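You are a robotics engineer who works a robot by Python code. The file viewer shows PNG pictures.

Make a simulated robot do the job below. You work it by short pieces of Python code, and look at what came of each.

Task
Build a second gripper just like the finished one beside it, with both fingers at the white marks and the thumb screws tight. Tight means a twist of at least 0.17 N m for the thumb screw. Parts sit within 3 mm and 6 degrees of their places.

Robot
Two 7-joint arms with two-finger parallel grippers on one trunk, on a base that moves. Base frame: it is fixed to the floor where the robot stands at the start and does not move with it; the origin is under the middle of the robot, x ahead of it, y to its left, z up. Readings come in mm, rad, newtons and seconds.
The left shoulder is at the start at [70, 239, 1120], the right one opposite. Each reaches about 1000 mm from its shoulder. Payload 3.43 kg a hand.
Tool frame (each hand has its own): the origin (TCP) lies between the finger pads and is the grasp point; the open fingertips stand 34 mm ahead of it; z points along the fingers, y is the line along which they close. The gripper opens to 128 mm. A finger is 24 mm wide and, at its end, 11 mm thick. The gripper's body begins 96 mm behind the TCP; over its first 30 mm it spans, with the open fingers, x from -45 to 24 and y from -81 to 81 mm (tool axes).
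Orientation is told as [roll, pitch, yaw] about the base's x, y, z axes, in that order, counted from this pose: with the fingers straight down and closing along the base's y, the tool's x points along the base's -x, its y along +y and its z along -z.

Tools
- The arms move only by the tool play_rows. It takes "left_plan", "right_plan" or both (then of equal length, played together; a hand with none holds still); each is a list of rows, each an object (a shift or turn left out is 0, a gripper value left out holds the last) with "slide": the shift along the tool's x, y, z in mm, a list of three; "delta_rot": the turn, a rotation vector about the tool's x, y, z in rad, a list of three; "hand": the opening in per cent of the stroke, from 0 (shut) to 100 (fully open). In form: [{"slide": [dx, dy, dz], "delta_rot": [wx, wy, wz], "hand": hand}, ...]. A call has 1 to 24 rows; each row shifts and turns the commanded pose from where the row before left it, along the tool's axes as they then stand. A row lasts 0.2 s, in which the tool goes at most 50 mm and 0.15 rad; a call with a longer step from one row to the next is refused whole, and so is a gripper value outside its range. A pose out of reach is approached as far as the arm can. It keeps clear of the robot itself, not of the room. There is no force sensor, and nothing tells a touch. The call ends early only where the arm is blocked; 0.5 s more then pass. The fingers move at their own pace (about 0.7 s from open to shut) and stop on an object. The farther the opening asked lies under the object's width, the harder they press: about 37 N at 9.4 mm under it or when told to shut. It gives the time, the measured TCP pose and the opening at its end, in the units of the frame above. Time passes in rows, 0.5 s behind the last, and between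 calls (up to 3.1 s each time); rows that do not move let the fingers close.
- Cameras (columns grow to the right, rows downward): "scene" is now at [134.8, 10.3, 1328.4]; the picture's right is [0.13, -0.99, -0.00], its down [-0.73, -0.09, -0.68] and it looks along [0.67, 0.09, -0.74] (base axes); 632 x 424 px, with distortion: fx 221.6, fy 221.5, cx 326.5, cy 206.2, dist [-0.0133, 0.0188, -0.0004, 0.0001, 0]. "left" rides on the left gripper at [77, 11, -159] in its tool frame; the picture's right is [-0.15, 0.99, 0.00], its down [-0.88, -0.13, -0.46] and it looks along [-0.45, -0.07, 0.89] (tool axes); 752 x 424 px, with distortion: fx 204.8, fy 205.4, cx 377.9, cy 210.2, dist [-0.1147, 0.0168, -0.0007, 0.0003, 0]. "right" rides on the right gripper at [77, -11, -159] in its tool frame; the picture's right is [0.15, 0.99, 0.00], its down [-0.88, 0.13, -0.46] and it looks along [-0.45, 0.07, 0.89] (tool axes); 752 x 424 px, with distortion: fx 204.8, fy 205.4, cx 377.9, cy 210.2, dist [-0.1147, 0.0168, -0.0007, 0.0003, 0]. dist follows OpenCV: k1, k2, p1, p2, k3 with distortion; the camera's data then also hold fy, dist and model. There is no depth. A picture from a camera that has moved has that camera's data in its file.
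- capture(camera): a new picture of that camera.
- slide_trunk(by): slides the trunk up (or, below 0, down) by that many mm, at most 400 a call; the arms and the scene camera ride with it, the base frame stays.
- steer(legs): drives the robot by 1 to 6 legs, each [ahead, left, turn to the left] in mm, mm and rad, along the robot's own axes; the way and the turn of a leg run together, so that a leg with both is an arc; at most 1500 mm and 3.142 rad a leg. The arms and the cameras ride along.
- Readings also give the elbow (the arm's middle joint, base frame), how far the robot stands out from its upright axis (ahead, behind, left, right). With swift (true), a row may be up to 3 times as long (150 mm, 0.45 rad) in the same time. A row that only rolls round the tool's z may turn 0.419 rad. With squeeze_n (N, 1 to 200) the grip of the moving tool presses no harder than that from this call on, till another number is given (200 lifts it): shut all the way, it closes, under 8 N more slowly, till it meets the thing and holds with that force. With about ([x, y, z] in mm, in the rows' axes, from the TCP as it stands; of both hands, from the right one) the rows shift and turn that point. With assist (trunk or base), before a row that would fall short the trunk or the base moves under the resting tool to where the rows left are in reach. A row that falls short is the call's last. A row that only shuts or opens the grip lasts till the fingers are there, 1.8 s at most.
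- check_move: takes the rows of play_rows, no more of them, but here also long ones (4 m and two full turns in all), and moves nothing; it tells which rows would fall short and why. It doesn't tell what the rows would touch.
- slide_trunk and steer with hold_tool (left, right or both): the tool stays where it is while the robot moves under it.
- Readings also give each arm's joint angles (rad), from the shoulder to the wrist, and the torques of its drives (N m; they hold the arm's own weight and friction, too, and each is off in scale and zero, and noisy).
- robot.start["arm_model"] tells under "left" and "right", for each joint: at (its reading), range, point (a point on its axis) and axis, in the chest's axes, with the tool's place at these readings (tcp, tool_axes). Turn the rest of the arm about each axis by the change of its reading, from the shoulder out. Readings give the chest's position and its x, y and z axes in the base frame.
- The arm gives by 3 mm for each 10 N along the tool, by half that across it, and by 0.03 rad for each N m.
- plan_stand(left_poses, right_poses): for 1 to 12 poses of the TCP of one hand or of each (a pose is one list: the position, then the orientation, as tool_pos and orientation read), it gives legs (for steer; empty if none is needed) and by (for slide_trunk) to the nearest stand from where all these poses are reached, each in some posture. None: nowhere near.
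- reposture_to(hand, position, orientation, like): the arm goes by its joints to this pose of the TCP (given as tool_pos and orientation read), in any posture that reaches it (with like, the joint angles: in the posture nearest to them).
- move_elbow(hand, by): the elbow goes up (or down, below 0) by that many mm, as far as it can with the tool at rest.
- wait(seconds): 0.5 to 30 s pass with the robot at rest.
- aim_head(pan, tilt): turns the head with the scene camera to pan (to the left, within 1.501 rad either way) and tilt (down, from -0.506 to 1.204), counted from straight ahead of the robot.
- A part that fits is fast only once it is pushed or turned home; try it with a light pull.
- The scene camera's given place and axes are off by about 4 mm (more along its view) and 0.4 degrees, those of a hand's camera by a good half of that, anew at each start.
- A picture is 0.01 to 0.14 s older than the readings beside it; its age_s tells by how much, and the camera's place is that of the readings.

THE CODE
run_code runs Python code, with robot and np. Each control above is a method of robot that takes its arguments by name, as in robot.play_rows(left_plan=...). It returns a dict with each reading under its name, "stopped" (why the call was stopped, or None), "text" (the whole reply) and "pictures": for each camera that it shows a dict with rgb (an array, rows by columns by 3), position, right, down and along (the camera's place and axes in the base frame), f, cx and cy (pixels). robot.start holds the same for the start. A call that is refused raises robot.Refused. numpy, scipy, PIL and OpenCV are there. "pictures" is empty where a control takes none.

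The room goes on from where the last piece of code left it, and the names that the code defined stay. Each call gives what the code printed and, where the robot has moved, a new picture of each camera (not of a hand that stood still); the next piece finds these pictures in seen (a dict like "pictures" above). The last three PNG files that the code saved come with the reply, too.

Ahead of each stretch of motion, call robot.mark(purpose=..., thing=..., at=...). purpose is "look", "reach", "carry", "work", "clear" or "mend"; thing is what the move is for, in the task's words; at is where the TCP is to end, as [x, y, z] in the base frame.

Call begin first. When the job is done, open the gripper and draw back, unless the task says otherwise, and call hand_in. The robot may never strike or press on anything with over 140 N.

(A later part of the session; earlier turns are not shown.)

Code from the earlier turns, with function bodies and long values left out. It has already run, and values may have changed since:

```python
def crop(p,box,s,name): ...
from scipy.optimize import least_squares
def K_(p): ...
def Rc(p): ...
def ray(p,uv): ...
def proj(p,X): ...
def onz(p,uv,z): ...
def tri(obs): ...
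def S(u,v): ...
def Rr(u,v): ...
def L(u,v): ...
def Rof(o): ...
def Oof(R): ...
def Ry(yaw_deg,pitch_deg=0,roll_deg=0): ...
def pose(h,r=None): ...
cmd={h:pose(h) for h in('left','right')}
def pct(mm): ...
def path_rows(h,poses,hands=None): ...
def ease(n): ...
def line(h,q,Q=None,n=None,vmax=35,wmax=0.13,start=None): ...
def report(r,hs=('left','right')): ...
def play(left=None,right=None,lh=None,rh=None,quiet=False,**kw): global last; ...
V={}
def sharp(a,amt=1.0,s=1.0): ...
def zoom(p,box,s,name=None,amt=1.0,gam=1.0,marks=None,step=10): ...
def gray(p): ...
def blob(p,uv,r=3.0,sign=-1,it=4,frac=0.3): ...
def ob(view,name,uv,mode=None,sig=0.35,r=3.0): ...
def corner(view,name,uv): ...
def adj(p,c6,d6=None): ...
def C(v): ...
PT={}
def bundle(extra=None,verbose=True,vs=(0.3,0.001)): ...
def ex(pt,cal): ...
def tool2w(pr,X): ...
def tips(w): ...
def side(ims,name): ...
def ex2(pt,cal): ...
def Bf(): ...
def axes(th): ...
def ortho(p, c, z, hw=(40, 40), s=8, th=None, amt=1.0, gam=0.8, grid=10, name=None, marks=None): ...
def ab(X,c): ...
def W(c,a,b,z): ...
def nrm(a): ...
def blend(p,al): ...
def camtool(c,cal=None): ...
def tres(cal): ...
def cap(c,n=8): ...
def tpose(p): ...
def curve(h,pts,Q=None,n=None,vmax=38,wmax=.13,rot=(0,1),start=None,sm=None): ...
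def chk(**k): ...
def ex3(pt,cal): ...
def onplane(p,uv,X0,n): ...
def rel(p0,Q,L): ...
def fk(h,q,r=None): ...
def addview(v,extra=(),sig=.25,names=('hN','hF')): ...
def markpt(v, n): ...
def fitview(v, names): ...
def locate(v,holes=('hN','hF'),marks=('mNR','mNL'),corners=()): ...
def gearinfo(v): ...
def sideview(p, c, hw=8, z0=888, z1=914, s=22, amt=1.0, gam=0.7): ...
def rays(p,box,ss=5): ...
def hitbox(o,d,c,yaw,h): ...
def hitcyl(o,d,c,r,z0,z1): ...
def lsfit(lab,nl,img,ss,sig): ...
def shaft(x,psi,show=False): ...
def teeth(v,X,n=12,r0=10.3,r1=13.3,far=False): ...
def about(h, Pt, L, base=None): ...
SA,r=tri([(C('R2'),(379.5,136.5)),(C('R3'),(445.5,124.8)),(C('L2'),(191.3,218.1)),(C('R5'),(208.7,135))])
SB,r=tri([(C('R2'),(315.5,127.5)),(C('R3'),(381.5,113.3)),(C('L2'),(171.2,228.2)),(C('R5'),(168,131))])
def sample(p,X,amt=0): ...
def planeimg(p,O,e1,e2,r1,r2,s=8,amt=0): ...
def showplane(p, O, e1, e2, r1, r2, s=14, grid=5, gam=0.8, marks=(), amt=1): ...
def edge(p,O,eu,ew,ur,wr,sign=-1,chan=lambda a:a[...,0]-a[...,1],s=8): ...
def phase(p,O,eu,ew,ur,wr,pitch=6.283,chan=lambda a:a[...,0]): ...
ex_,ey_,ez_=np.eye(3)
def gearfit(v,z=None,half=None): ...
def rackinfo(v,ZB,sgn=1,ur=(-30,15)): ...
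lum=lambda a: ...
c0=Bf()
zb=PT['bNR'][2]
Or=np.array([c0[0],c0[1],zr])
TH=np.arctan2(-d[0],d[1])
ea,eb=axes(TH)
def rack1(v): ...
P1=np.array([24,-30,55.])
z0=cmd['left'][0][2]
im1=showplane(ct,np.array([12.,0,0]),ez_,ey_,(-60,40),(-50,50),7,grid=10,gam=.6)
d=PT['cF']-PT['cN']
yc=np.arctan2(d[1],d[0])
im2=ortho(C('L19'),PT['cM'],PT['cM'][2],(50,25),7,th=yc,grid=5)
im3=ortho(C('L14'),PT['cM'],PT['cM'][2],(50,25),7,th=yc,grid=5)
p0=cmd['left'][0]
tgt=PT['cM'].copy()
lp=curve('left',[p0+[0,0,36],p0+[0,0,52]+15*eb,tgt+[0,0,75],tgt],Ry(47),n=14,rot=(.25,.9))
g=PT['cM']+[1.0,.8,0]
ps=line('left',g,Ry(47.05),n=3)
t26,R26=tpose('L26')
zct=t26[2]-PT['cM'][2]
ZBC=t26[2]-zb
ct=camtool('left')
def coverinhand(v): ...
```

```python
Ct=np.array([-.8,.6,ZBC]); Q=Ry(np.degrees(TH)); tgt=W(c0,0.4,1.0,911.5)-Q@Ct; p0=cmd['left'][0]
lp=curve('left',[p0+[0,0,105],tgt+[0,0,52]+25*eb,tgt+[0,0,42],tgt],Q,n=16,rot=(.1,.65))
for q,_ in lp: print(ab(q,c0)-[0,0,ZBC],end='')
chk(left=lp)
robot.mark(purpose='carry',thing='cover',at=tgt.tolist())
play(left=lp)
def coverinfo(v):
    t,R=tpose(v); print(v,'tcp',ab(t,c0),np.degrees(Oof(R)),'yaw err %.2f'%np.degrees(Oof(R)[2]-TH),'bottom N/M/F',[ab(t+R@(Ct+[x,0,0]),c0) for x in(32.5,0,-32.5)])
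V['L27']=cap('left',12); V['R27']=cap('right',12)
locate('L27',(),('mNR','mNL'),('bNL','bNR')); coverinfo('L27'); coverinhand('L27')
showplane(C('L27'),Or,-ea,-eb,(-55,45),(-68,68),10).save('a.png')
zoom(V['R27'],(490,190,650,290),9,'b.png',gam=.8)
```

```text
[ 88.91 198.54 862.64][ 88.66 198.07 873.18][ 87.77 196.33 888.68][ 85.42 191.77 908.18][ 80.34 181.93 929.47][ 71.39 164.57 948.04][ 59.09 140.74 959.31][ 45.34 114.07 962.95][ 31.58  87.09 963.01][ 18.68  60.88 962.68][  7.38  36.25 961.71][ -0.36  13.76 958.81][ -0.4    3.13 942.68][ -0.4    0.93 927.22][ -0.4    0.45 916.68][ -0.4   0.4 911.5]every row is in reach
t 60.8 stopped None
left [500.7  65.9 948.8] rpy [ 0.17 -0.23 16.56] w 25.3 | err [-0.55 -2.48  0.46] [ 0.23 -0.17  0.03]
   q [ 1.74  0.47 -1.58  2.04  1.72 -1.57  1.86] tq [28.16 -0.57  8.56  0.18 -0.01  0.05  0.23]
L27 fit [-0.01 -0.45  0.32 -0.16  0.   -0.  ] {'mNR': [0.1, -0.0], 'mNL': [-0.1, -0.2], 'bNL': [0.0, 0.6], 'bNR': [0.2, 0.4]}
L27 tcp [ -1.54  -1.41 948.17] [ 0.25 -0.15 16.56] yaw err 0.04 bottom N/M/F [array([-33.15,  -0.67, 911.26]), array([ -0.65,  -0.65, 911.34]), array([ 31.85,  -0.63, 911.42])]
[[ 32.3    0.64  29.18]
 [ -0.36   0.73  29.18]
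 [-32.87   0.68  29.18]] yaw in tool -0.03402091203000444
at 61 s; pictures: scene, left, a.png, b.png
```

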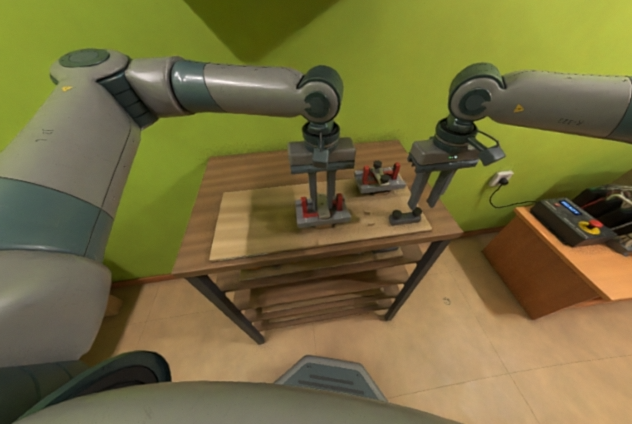

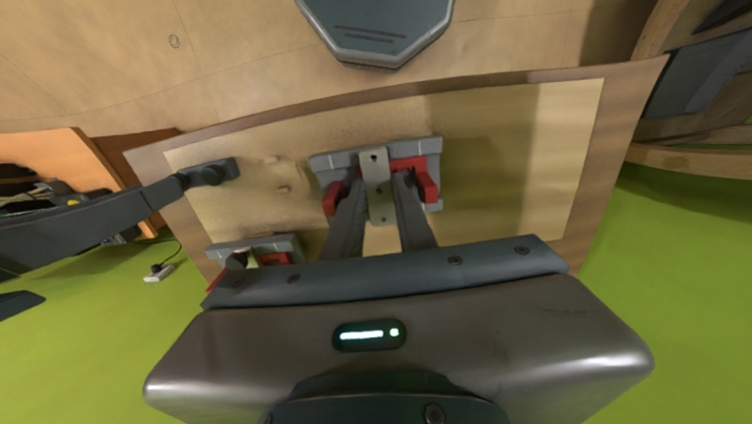

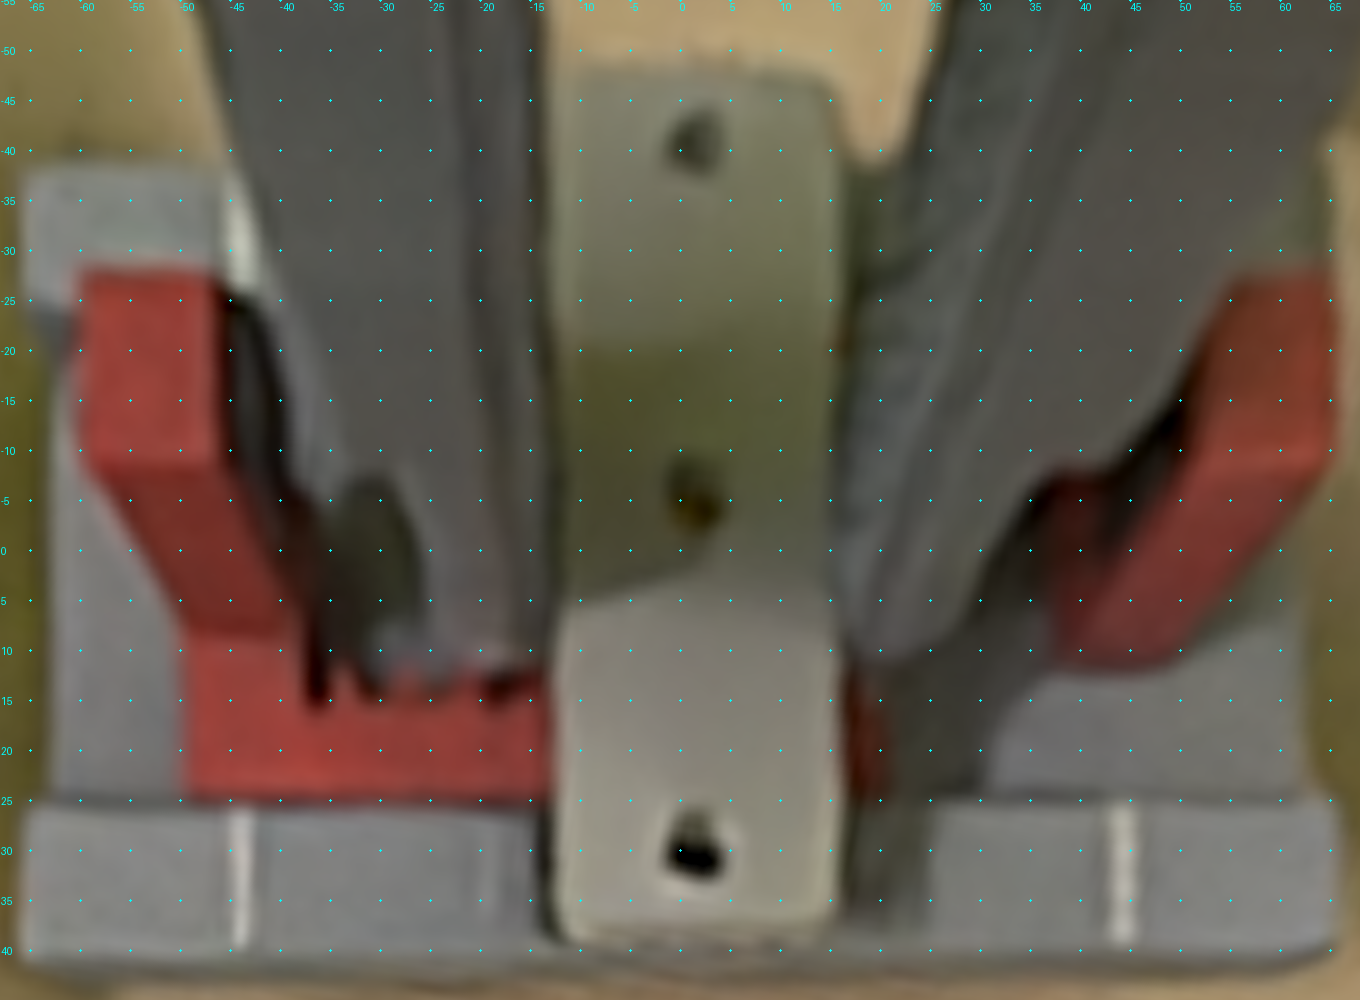

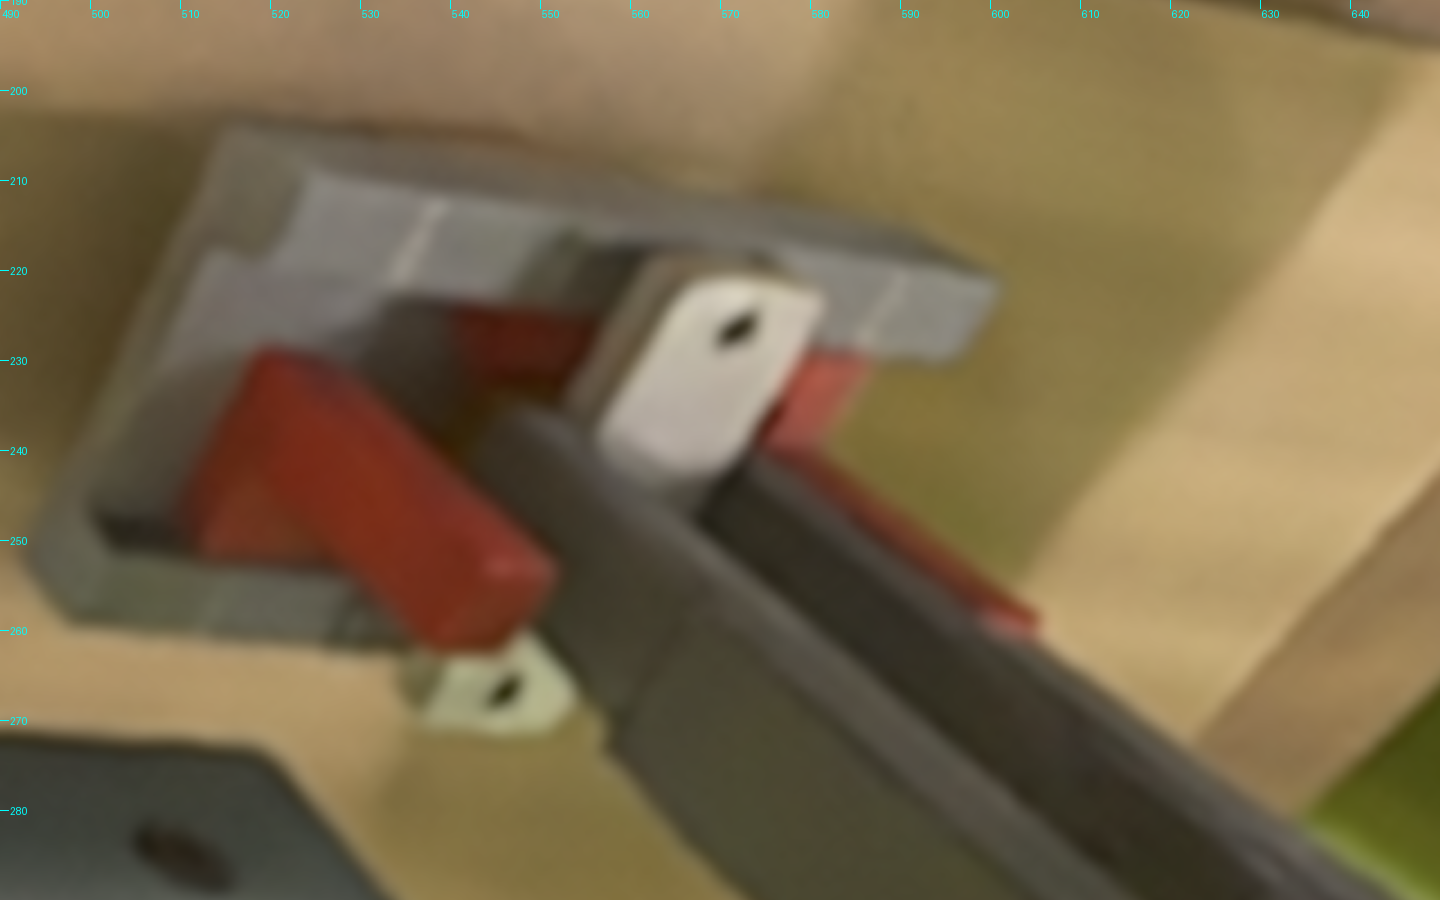

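```python
locate('R27',(),('mNR','mNL'),('bNL','bNR'))
t,R=tpose('L27')
for x,uv in((32.5,(571.9,226.6)),(-32.5,(546.1,266.6))):
    X=t+R@[x-.5,.65,zct]; u1=blob(V['L27'],proj(C('L27'),X)[0],3.5); u2=blob(V['R27'],uv,3)
    Y,r=tri([(C('L27'),u1),(C('R27'),u2)]); print(ab(X,c0),ab(Y,c0),r)
z0=cmd['left'][0][2]
ps=about('left',Ct,[(.55,.45,z0-.7,0),(.6,.45,z0-2.5,0),(.6,.45,z0-4.7,0),(.6,.45,z0-7,0),(.6,.45,z0-9,0),(.6,.45,z0-10,0)])
robot.mark(purpose='carry',thing='cover onto the base',at=ps[-1][0].tolist())
play(left=ps)
V['L28']=cap('left',12); V['R28']=cap('right',12)
locate('L28',(),('mNR','mNL'),('bNL','bNR')); coverinfo('L28'); coverinhand('L28')
showplane(C('L28'),Or+[0,0,7],-ea,-eb,(-55,45),(-68,68),10).save('a.png')
zoom(V['R28'],(490,190,650,290),9,'b.png',gam=.8)
```

```text
R27 fit [0.47 0.18 0.53 0.35 0.62 0.41] {'mNR': [0.2, 0.0], 'mNL': [-0.2, -0.1], 'bNL': [-0.2, 0.1], 'bNR': [0.4, 0.7]}
[-33.47  -0.66 918.91] [-33.23  -0.76 918.53] [[-0.0, 0.5], [0.2, -0.3]]
[ 31.53  -0.61 919.08] [ 32.02  -0.65 918.36] [[0.0, 0.2], [0.0, -0.1]]
t 62.1 stopped None
left [500.9  69.6 940.4] rpy [ 0.17 -0.11 16.56] w 25.3 | err [-0.79  0.61  2.06] [ 0.2  -0.06  0.03]
   q [ 1.72  0.47 -1.59  2.04  1.71 -1.56  1.85] tq [26.5  -0.77  7.65  0.22 -0.28  0.17  0.28]
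L28 fit [-1.07  0.61 -0.04  0.33  1.11  0.07] {'mNR': [-0.0, -0.3], 'mNL': [-0.1, 0.7], 'bNL': [0.0, -0.7], 'bNR': [-0.3, -0.1]}
L28 tcp [ -0.22  -0.35 940.56] [ 0.13 -0.1  16.53] yaw err -0.00 bottom N/M/F [array([-31.86,   0.33, 903.67]), array([  0.64,   0.33, 903.73]), array([ 33.14,   0.33, 903.79])]
[[ 31.91   0.67  29.18]
 [ -0.68   0.54  29.18]
 [-32.71   0.92  29.18]] yaw in tool -0.22334213713111906
at 62 s; pictures: scene, left, a.png, b.png
```

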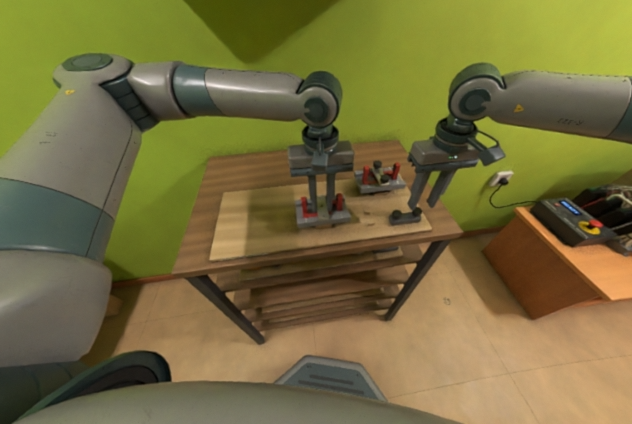

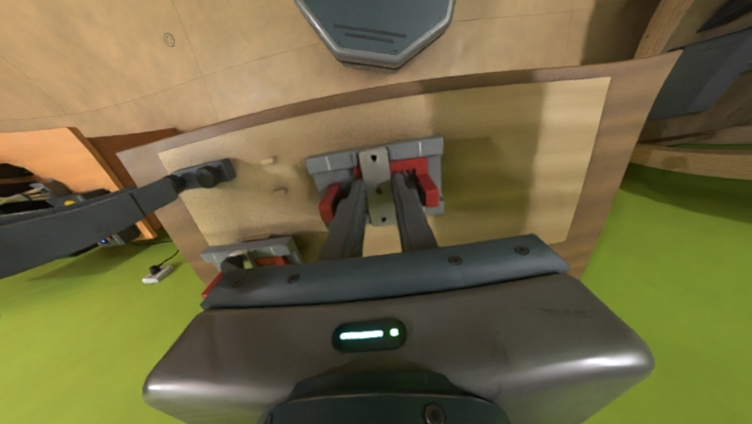

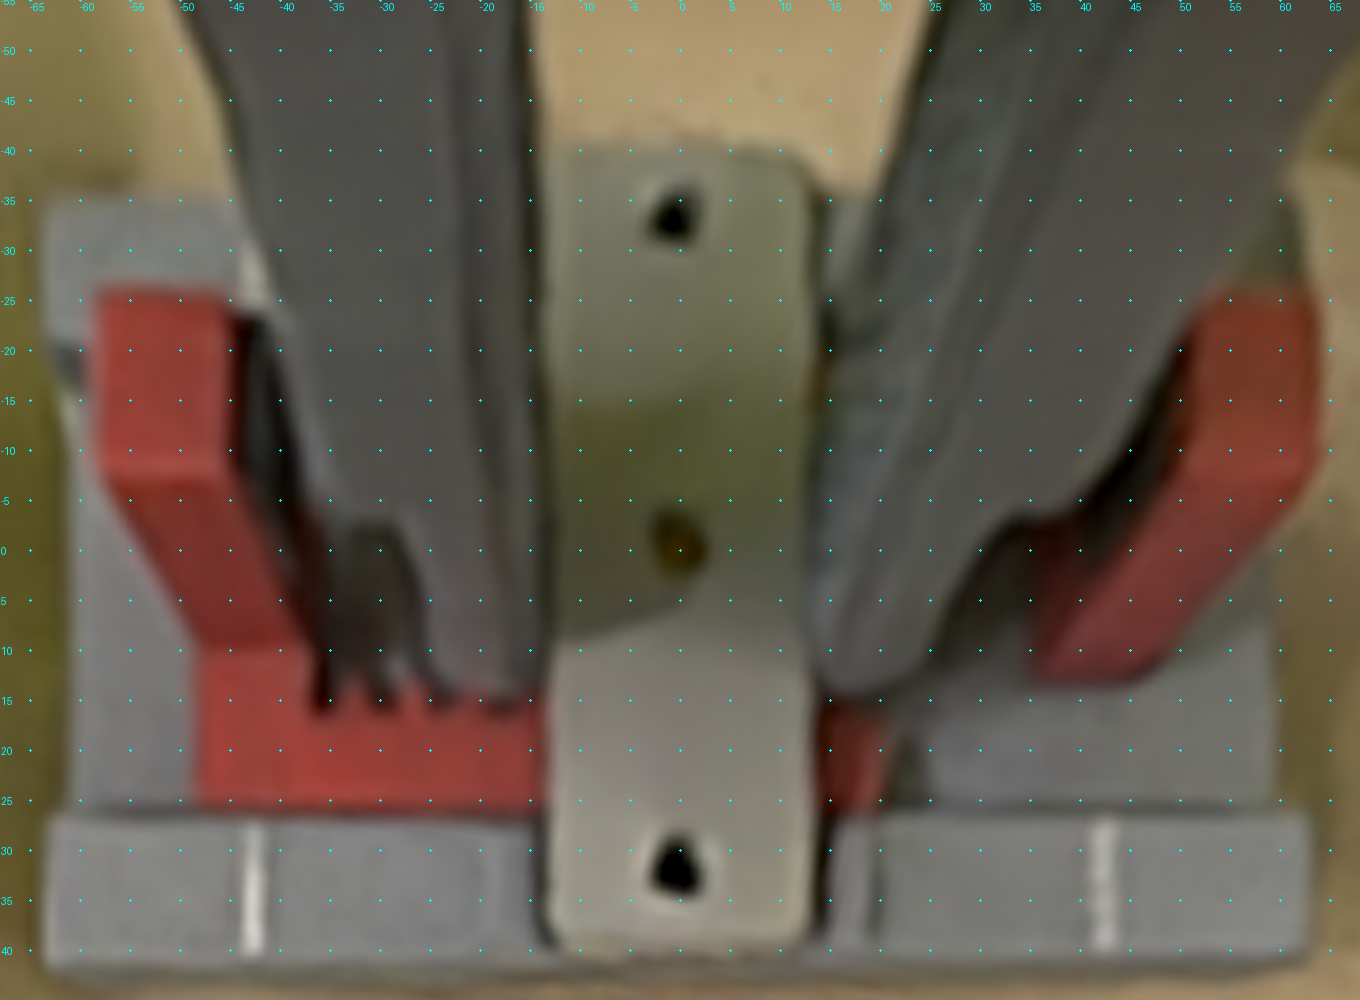

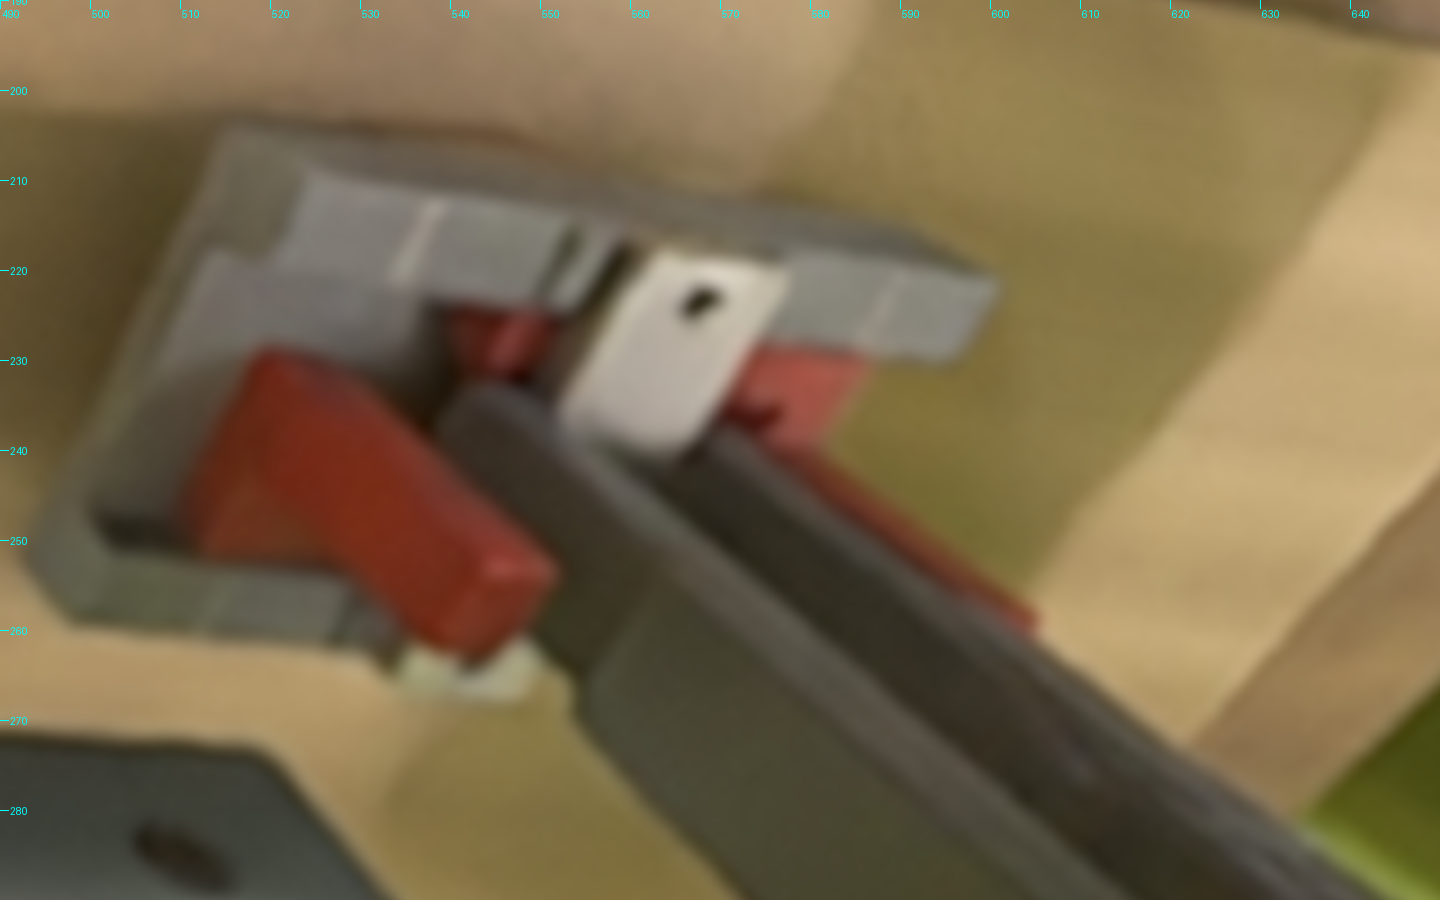

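```python
locate('R28',(),('mNR','mNL'),('bNL','bNR'))
t,R=tpose('L28'); X=t+R@[32,.65,zct]; u1=blob(V['L28'],proj(C('L28'),X)[0],3.5); u2=blob(V['R28'],(567.9,223.4),3)
Y,r=tri([(C('L28'),u1),(C('R28'),u2)]); print('cover near hole',ab(Y,c0),r); CN=Y
Y,r=tri([(C('R1'),(366.8,228.3)),(C('L18'),(179.7,179.3))]); print('ref cover mid hole',Y,r)
RN_,r=tri([(C('R1'),(369.0,214.8)),(C('L18'),(150.3,156.8)),(C('R0'),(413.7,210.5))]); print('ref near knob top',RN_,r)
RF_,r=tri([(C('L18'),(181.2,213.3)),(C('R0'),(415.4,233.8))]); print('ref far knob top',RF_,r)
side([sideview(C(v),c,z0=895,z1=945,hw=20,s=10) for v,c in(('L18',RN_),('L19',RN_),('L19',RF_),('R6',RN_))],'a.png')
side([sideview(C(v),c,z0=850,z1=905,hw=20,s=9) for v,c in(('L18',SA),('L28',SA),('R28',SB),('R28',SA))],'b.png')
side([ortho(C(v),c,c[2],(18,18),14,grid=5,gam=.5) for v,c in(('R3',SB),('R3',SA),('R4',SB))],'c.png')
```

```text
R28 fit [0.34 0.31 0.56 0.52 0.65 0.27] {'mNR': [0.1, 0.1], 'mNL': [-0.1, -0.1], 'bNL': [-0.2, -0.0], 'bNR': [0.5, 0.5]}
cover near hole [-32.14   0.38 910.57] [[-0.0, -0.3], [-0.1, 0.2]]
ref cover mid hole [642.87 -83.15 912.43] [[0.0, -0.0], [-0.0, 0.0]]
ref near knob top [612.54 -92.83 930.62] [[-0.3, 0.1], [0.3, -1.3], [0.1, 0.5]]
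ref far knob top [675.09 -73.99 929.96] [[0.0, -0.3], [-0.0, 0.1]]
at 62 s; pictures: a.png, b.png, c.png
```

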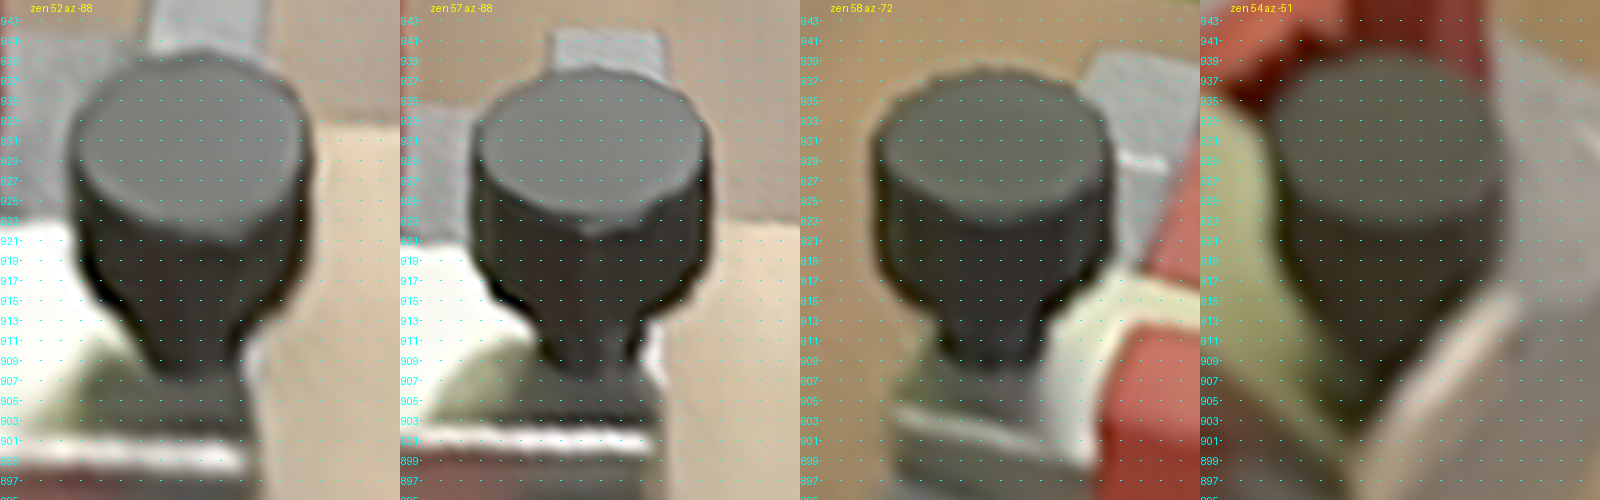

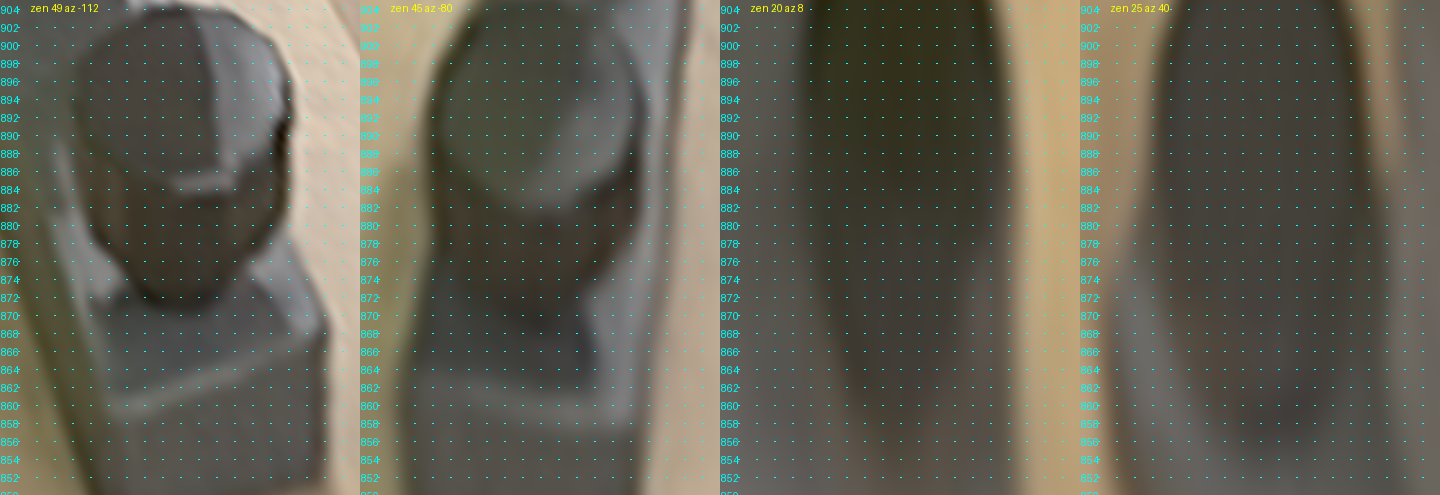

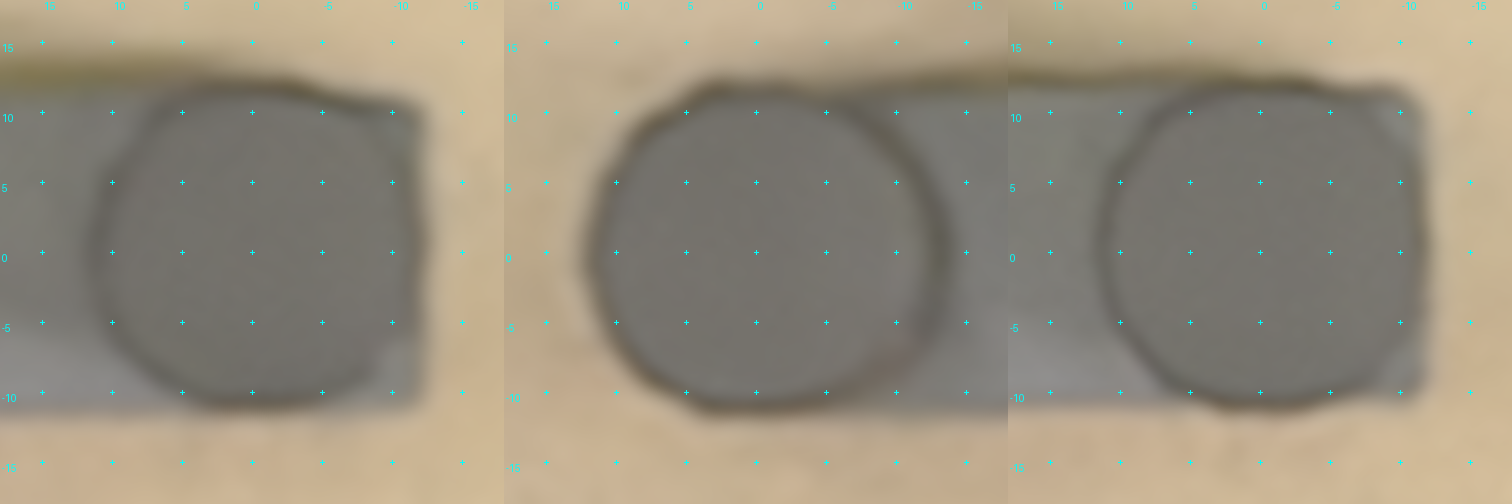

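```python
def knobfit(views,X0,rad=12.0,fixz=False,show=None):
    # fit the knob's top circle to the strongest edges near it
    X0=np.array(X0,float); th=np.arange(72)*np.pi/36; U=np.c_[np.cos(th),np.sin(th),0*th]; ps=[C(v) if isinstance(v,str) else v for v in views]
    X=X0.copy(); r=rad
    for it in range(3):
        obs=[]
        for p in ps:
            rr=r+np.arange(-2.2,2.21,.1); a=sample(p,X+U[:,None,:]*rr[None,:,None]); g=np.linalg.norm(np.gradient(np.sqrt(np.clip(a,1,None)),axis=1),axis=-1)
            g2=np.clip(g-.5*g.max(1,keepdims=True),0,None); re=(g2*rr).sum(1)/g2.sum(1); w=g.max(1); w=np.clip(w/np.percentile(w,70),0,1)
            obs.append((p,proj(p,X+U*re[:,None]),w))
        obs=[(p,[ray(p,q) for q in uv],w) for p,uv,w in obs]
        def f(x):
            out=[]
            for p,rs,w in obs:
                o=rs[0][0]; d=np.array([q[1] for q in rs]); Y=o+d*((x[2]-o[2])/d[:,2])[:,None]; out.append(w*(np.linalg.norm(Y[:,:2]-x[:2],axis=1)-x[3]))
            return np.r_[np.concatenate(out),(x[2]-X0[2])*(100 if fixz else .05),(x[3]-rad)*2]
        s=least_squares(f,np.r_[X,r],loss='cauchy',f_scale=.4); X=s.x[:3]; r=s.x[3]
    return X,r
for nm,X in(('A',SA),('B',SB)):
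    print(nm,X,knobfit(['R2','R3','R4','R28','R12','L28','L18'],X),knobfit(['R28'],X,fixz=True),knobfit(['R3'],X,fixz=True))
side([ortho(C(v),c,c[2],(18,18),14,grid=5,gam=.5,marks=[(12*np.cos(x),12*np.sin(x)) for x in np.arange(24)*np.pi/12]) for v,c in(('R28',SB),('R28',SA),('L18',SB))],'c.png')
```

```text
A [ 518.4  -125.69  892.83] (array([ 518.65, -126.19,  894.07]), np.float64(12.349902402334758)) (array([ 518.16, -126.07,  892.83]), np.float64(12.378813217073015)) (array([ 518.66, -125.92,  892.83]), np.float64(12.551500886108128))
B [ 534.04 -177.96  892.83] (array([ 534.53, -178.36,  894.27]), np.float64(12.118908001083243)) (array([ 534.04, -178.39,  892.83]), np.float64(11.90374261658416)) (array([ 534.6 , -178.25,  892.83]), np.float64(12.477276015172851))
at 62 s; pictures: c.png
```

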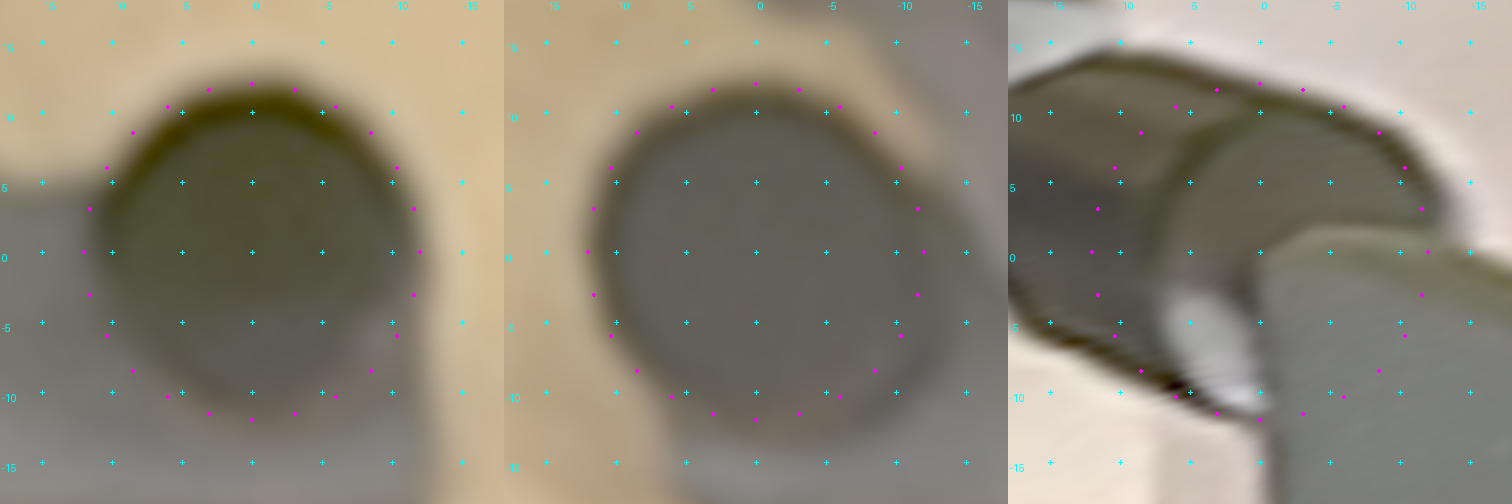

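```python
SA=np.array([518.5,-126.1,893.5]); SB=np.array([534.3,-178.3,893.5])
p0,Q=cmd['left']; p1=p0+[0,0,1.2]
robot.mark(purpose='clear',thing='cover',at=W(c0,60,205,935).tolist())
play(left=[(p1,Q),(p1,Q)],lh=[None,pct(34)],quiet=True)
lp=curve('left',[p1+[0,0,42],p1+[0,0,58]+20*eb,W(c0,50,170,995),W(c0,60,205,935)],Ry(16.6),n=14)
for q,_ in lp[:8]: print(ab(q,c0)-[0,0,34],end='')
g=SB+[1.0,1.0,21.5]
rp=line('right',g,Ry(16.6),n=5); rp=[cmd['right']]*3+rp+[rp[-1]]*6
chk(left=lp,right=rp)
robot.mark(purpose='reach',thing='thumb screw (right hand); left hand clears',at=g.tolist())
play(left=lp,right=rp,rh=[None]*9+[0],squeeze_n=20)
V['L29']=cap('left',12); V['R29']=cap('right',12)
zoom(V['R29'],(335,160,420,230),12,'a.png',gam=.6)
zoom(V['L29'],(60,60,280,200),7,'b.png',gam=.8)
```

```text
[  0.2    0.89 910.98][  0.2    1.34 922.4 ][  0.2    3.38 939.21][  0.51  13.86 957.2 ][  6.78  38.2  961.31][ 15.15  65.13 962.37][ 24.37  93.24 962.3 ][ 33.65 121.19 959.87]every row is in reach
t 66.1 stopped None
left [500.2 281.2 937.2] rpy [ 0.06 -0.11 16.56] w 34.0 | err [-0.75 -0.51  2.2 ] [ 0.09 -0.09 -0.04]
   q [ 1.71  0.98 -1.58  2.14  1.69 -1.62  1.45] tq [22.62 -1.58  8.11  0.28 -0.01  0.    0.15]
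right [ 534.  -177.3  915.6] rpy [ 0.06  0.   16.73] w 23.9 | err [-1.3  0.   0.6] [0.05 0.02 0.13]
   q [ 1.7   0.71 -1.63  2.03 -1.48  1.55 -2.12] tq [23.11 -2.83 10.07 -0.64  0.06  0.14  0.2 ]
at 66 s; pictures: scene, right, left, a.png, b.png
```

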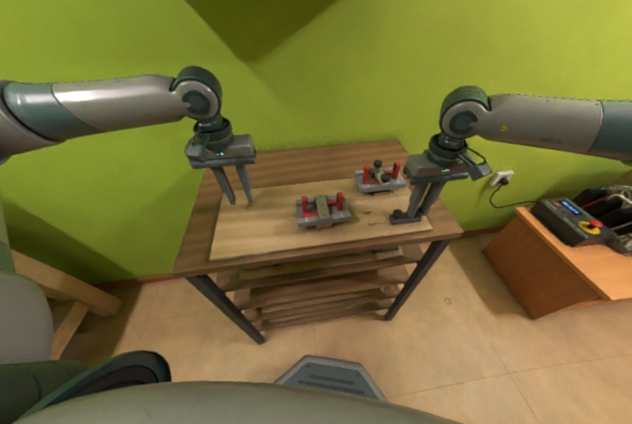

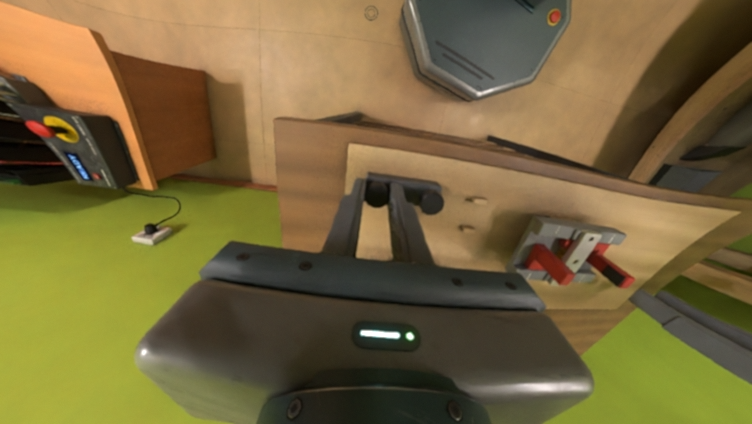

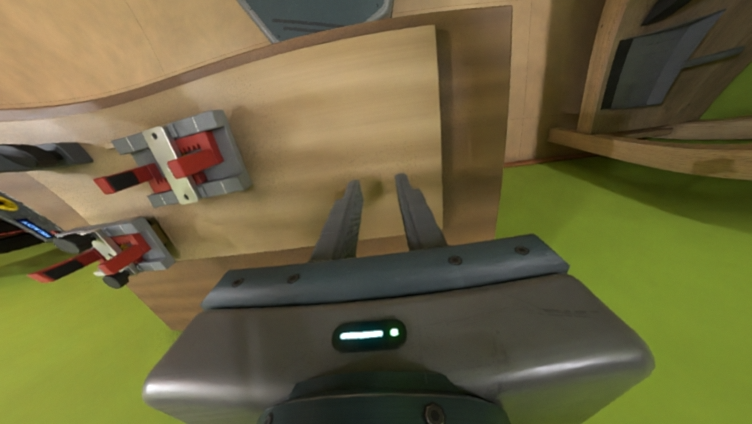

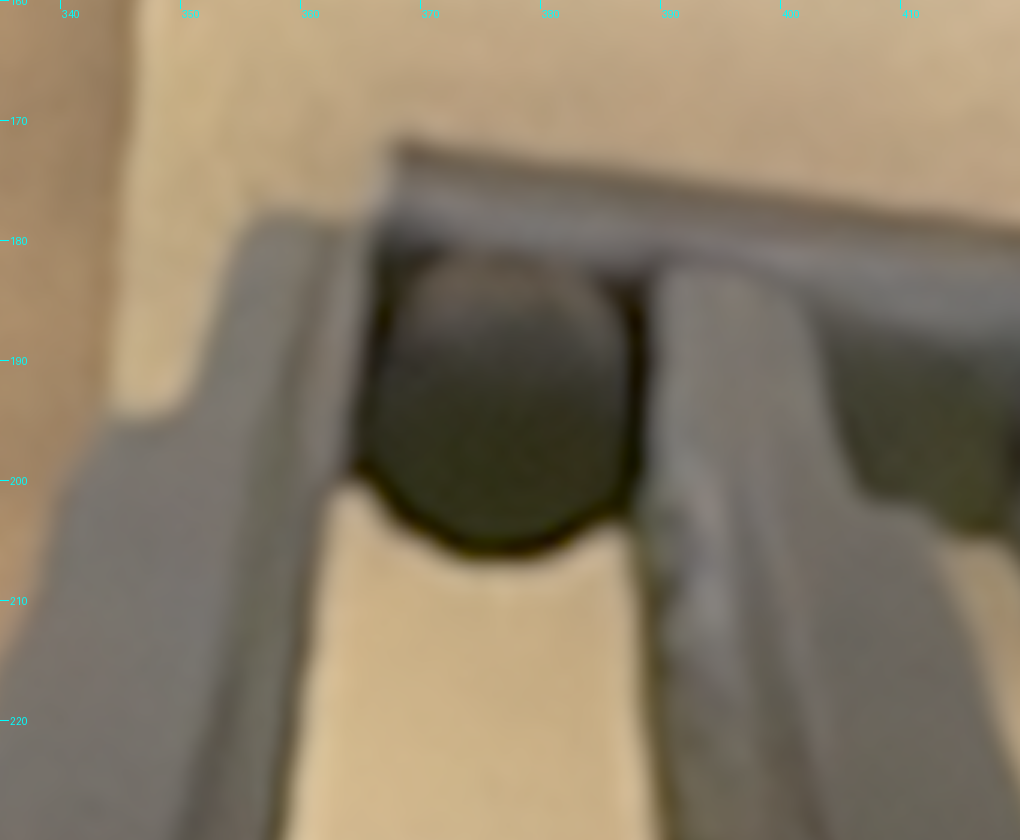

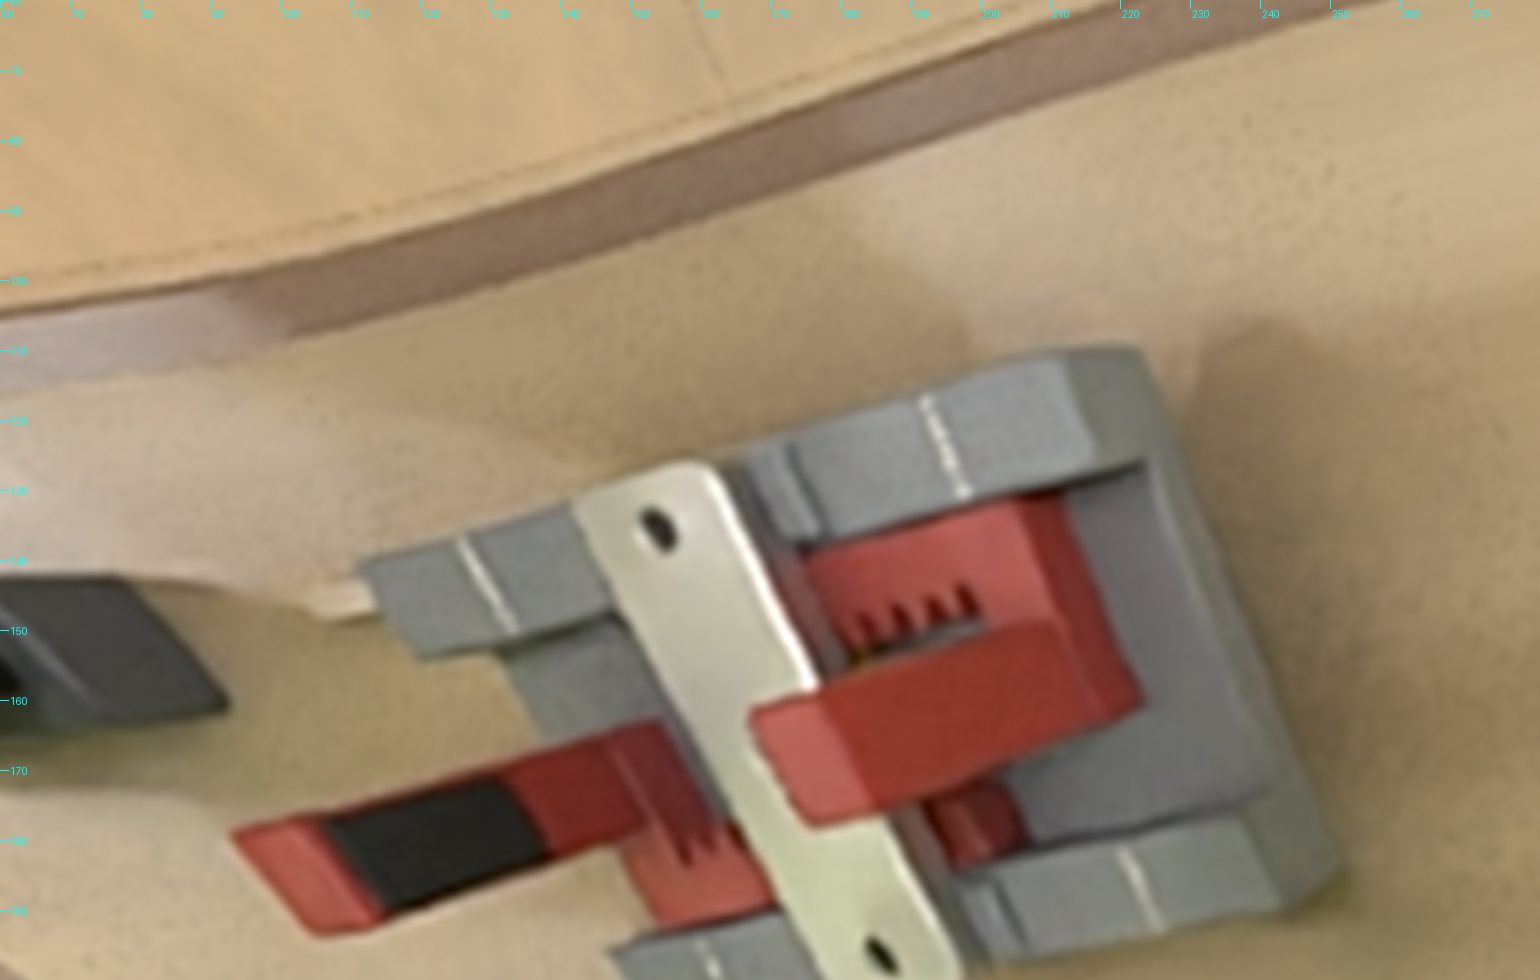

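```python
locate('R29',(),('mNR','mNL'),('bNL','bNR'))
t29,R29=tpose('R29'); print(t29,np.degrees(Oof(R29)),'knob in tool',R29.T@(SB-t29))
ct=camtool('right'); ct['f32']=V['R29']['f32']; zk=t29[2]-SB[2]
showplane(ct,np.array([0,0,zk]),ex_,ey_,(-18,18),(-18,18),16,gam=.6,marks=[(12*np.cos(x),12*np.sin(x)) for x in np.arange(24)*np.pi/12]).save('c.png')
p0,Q=cmd['right']; tgt=W(c0,33.3,0.5,971.5)
rp=curve('right',[p0+[0,0,50],p0+[0,0,85]+20*eb,W(c0,33,-90,1005),tgt+[0,0,28],tgt],Ry(16.55),n=16)
for q,_ in rp: print(ab(q,c0)-[0,0,56.7],end='')
chk(right=rp)
robot.mark(purpose='carry',thing='thumb screw',at=tgt.tolist())
play(right=rp)
V['L30']=cap('left',12); V['R30']=cap('right',12)
zoom(V['R30'],(310,120,450,230),10,'a.png',gam=.6)
zoom(V['L30'],(130,160,230,235),13,'b.png',gam=.7)
```

```text
R29 fit [ 0.37 -0.22 -0.23  0.01 -0.08  0.54] {'mNR': [0.5, -1.1], 'mNL': [-0.1, 0.2], 'bNL': [-0.1, 0.6], 'bNR': [-0.7, 1.3]}
[ 533.74 -177.51  915.3 ] [-0.03 -0.01 16.71] knob in tool [-0.31 -0.9  21.8 ]
[ -37.64 -244.79  863.71][ -37.64 -244.52  874.74][ -37.64 -243.44  891.02][ -37.64 -240.06  911.83][ -35.96 -227.73  932.72][ -25.35 -203.05  941.23][ -11.89 -175.9   944.75][   2.59 -147.8   946.13][  15.68 -119.02  946.83][ 25.81 -90.24 946.96][ 31.84 -62.59 946.4 ][ 33.17 -37.55 944.92][ 33.24 -17.14 939.92][ 33.28  -4.22 930.25][ 33.3    0.04 920.18][ 33.3   0.5 914.8]every row is in reach
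t 69.8 stopped None
right [532.1  77.3 972.7] rpy [ 0.    0.   16.73] w 23.9 | err [-1.43 -0.77  1.2 ] [0.   0.   0.18]
   q [ 1.78  0.13 -1.58  1.68 -1.37  1.56 -1.88] tq [25.1  -0.14 10.14 -1.29  0.08  0.14  0.26]
at 70 s; pictures: scene, right, c.png, a.png, b.png
```

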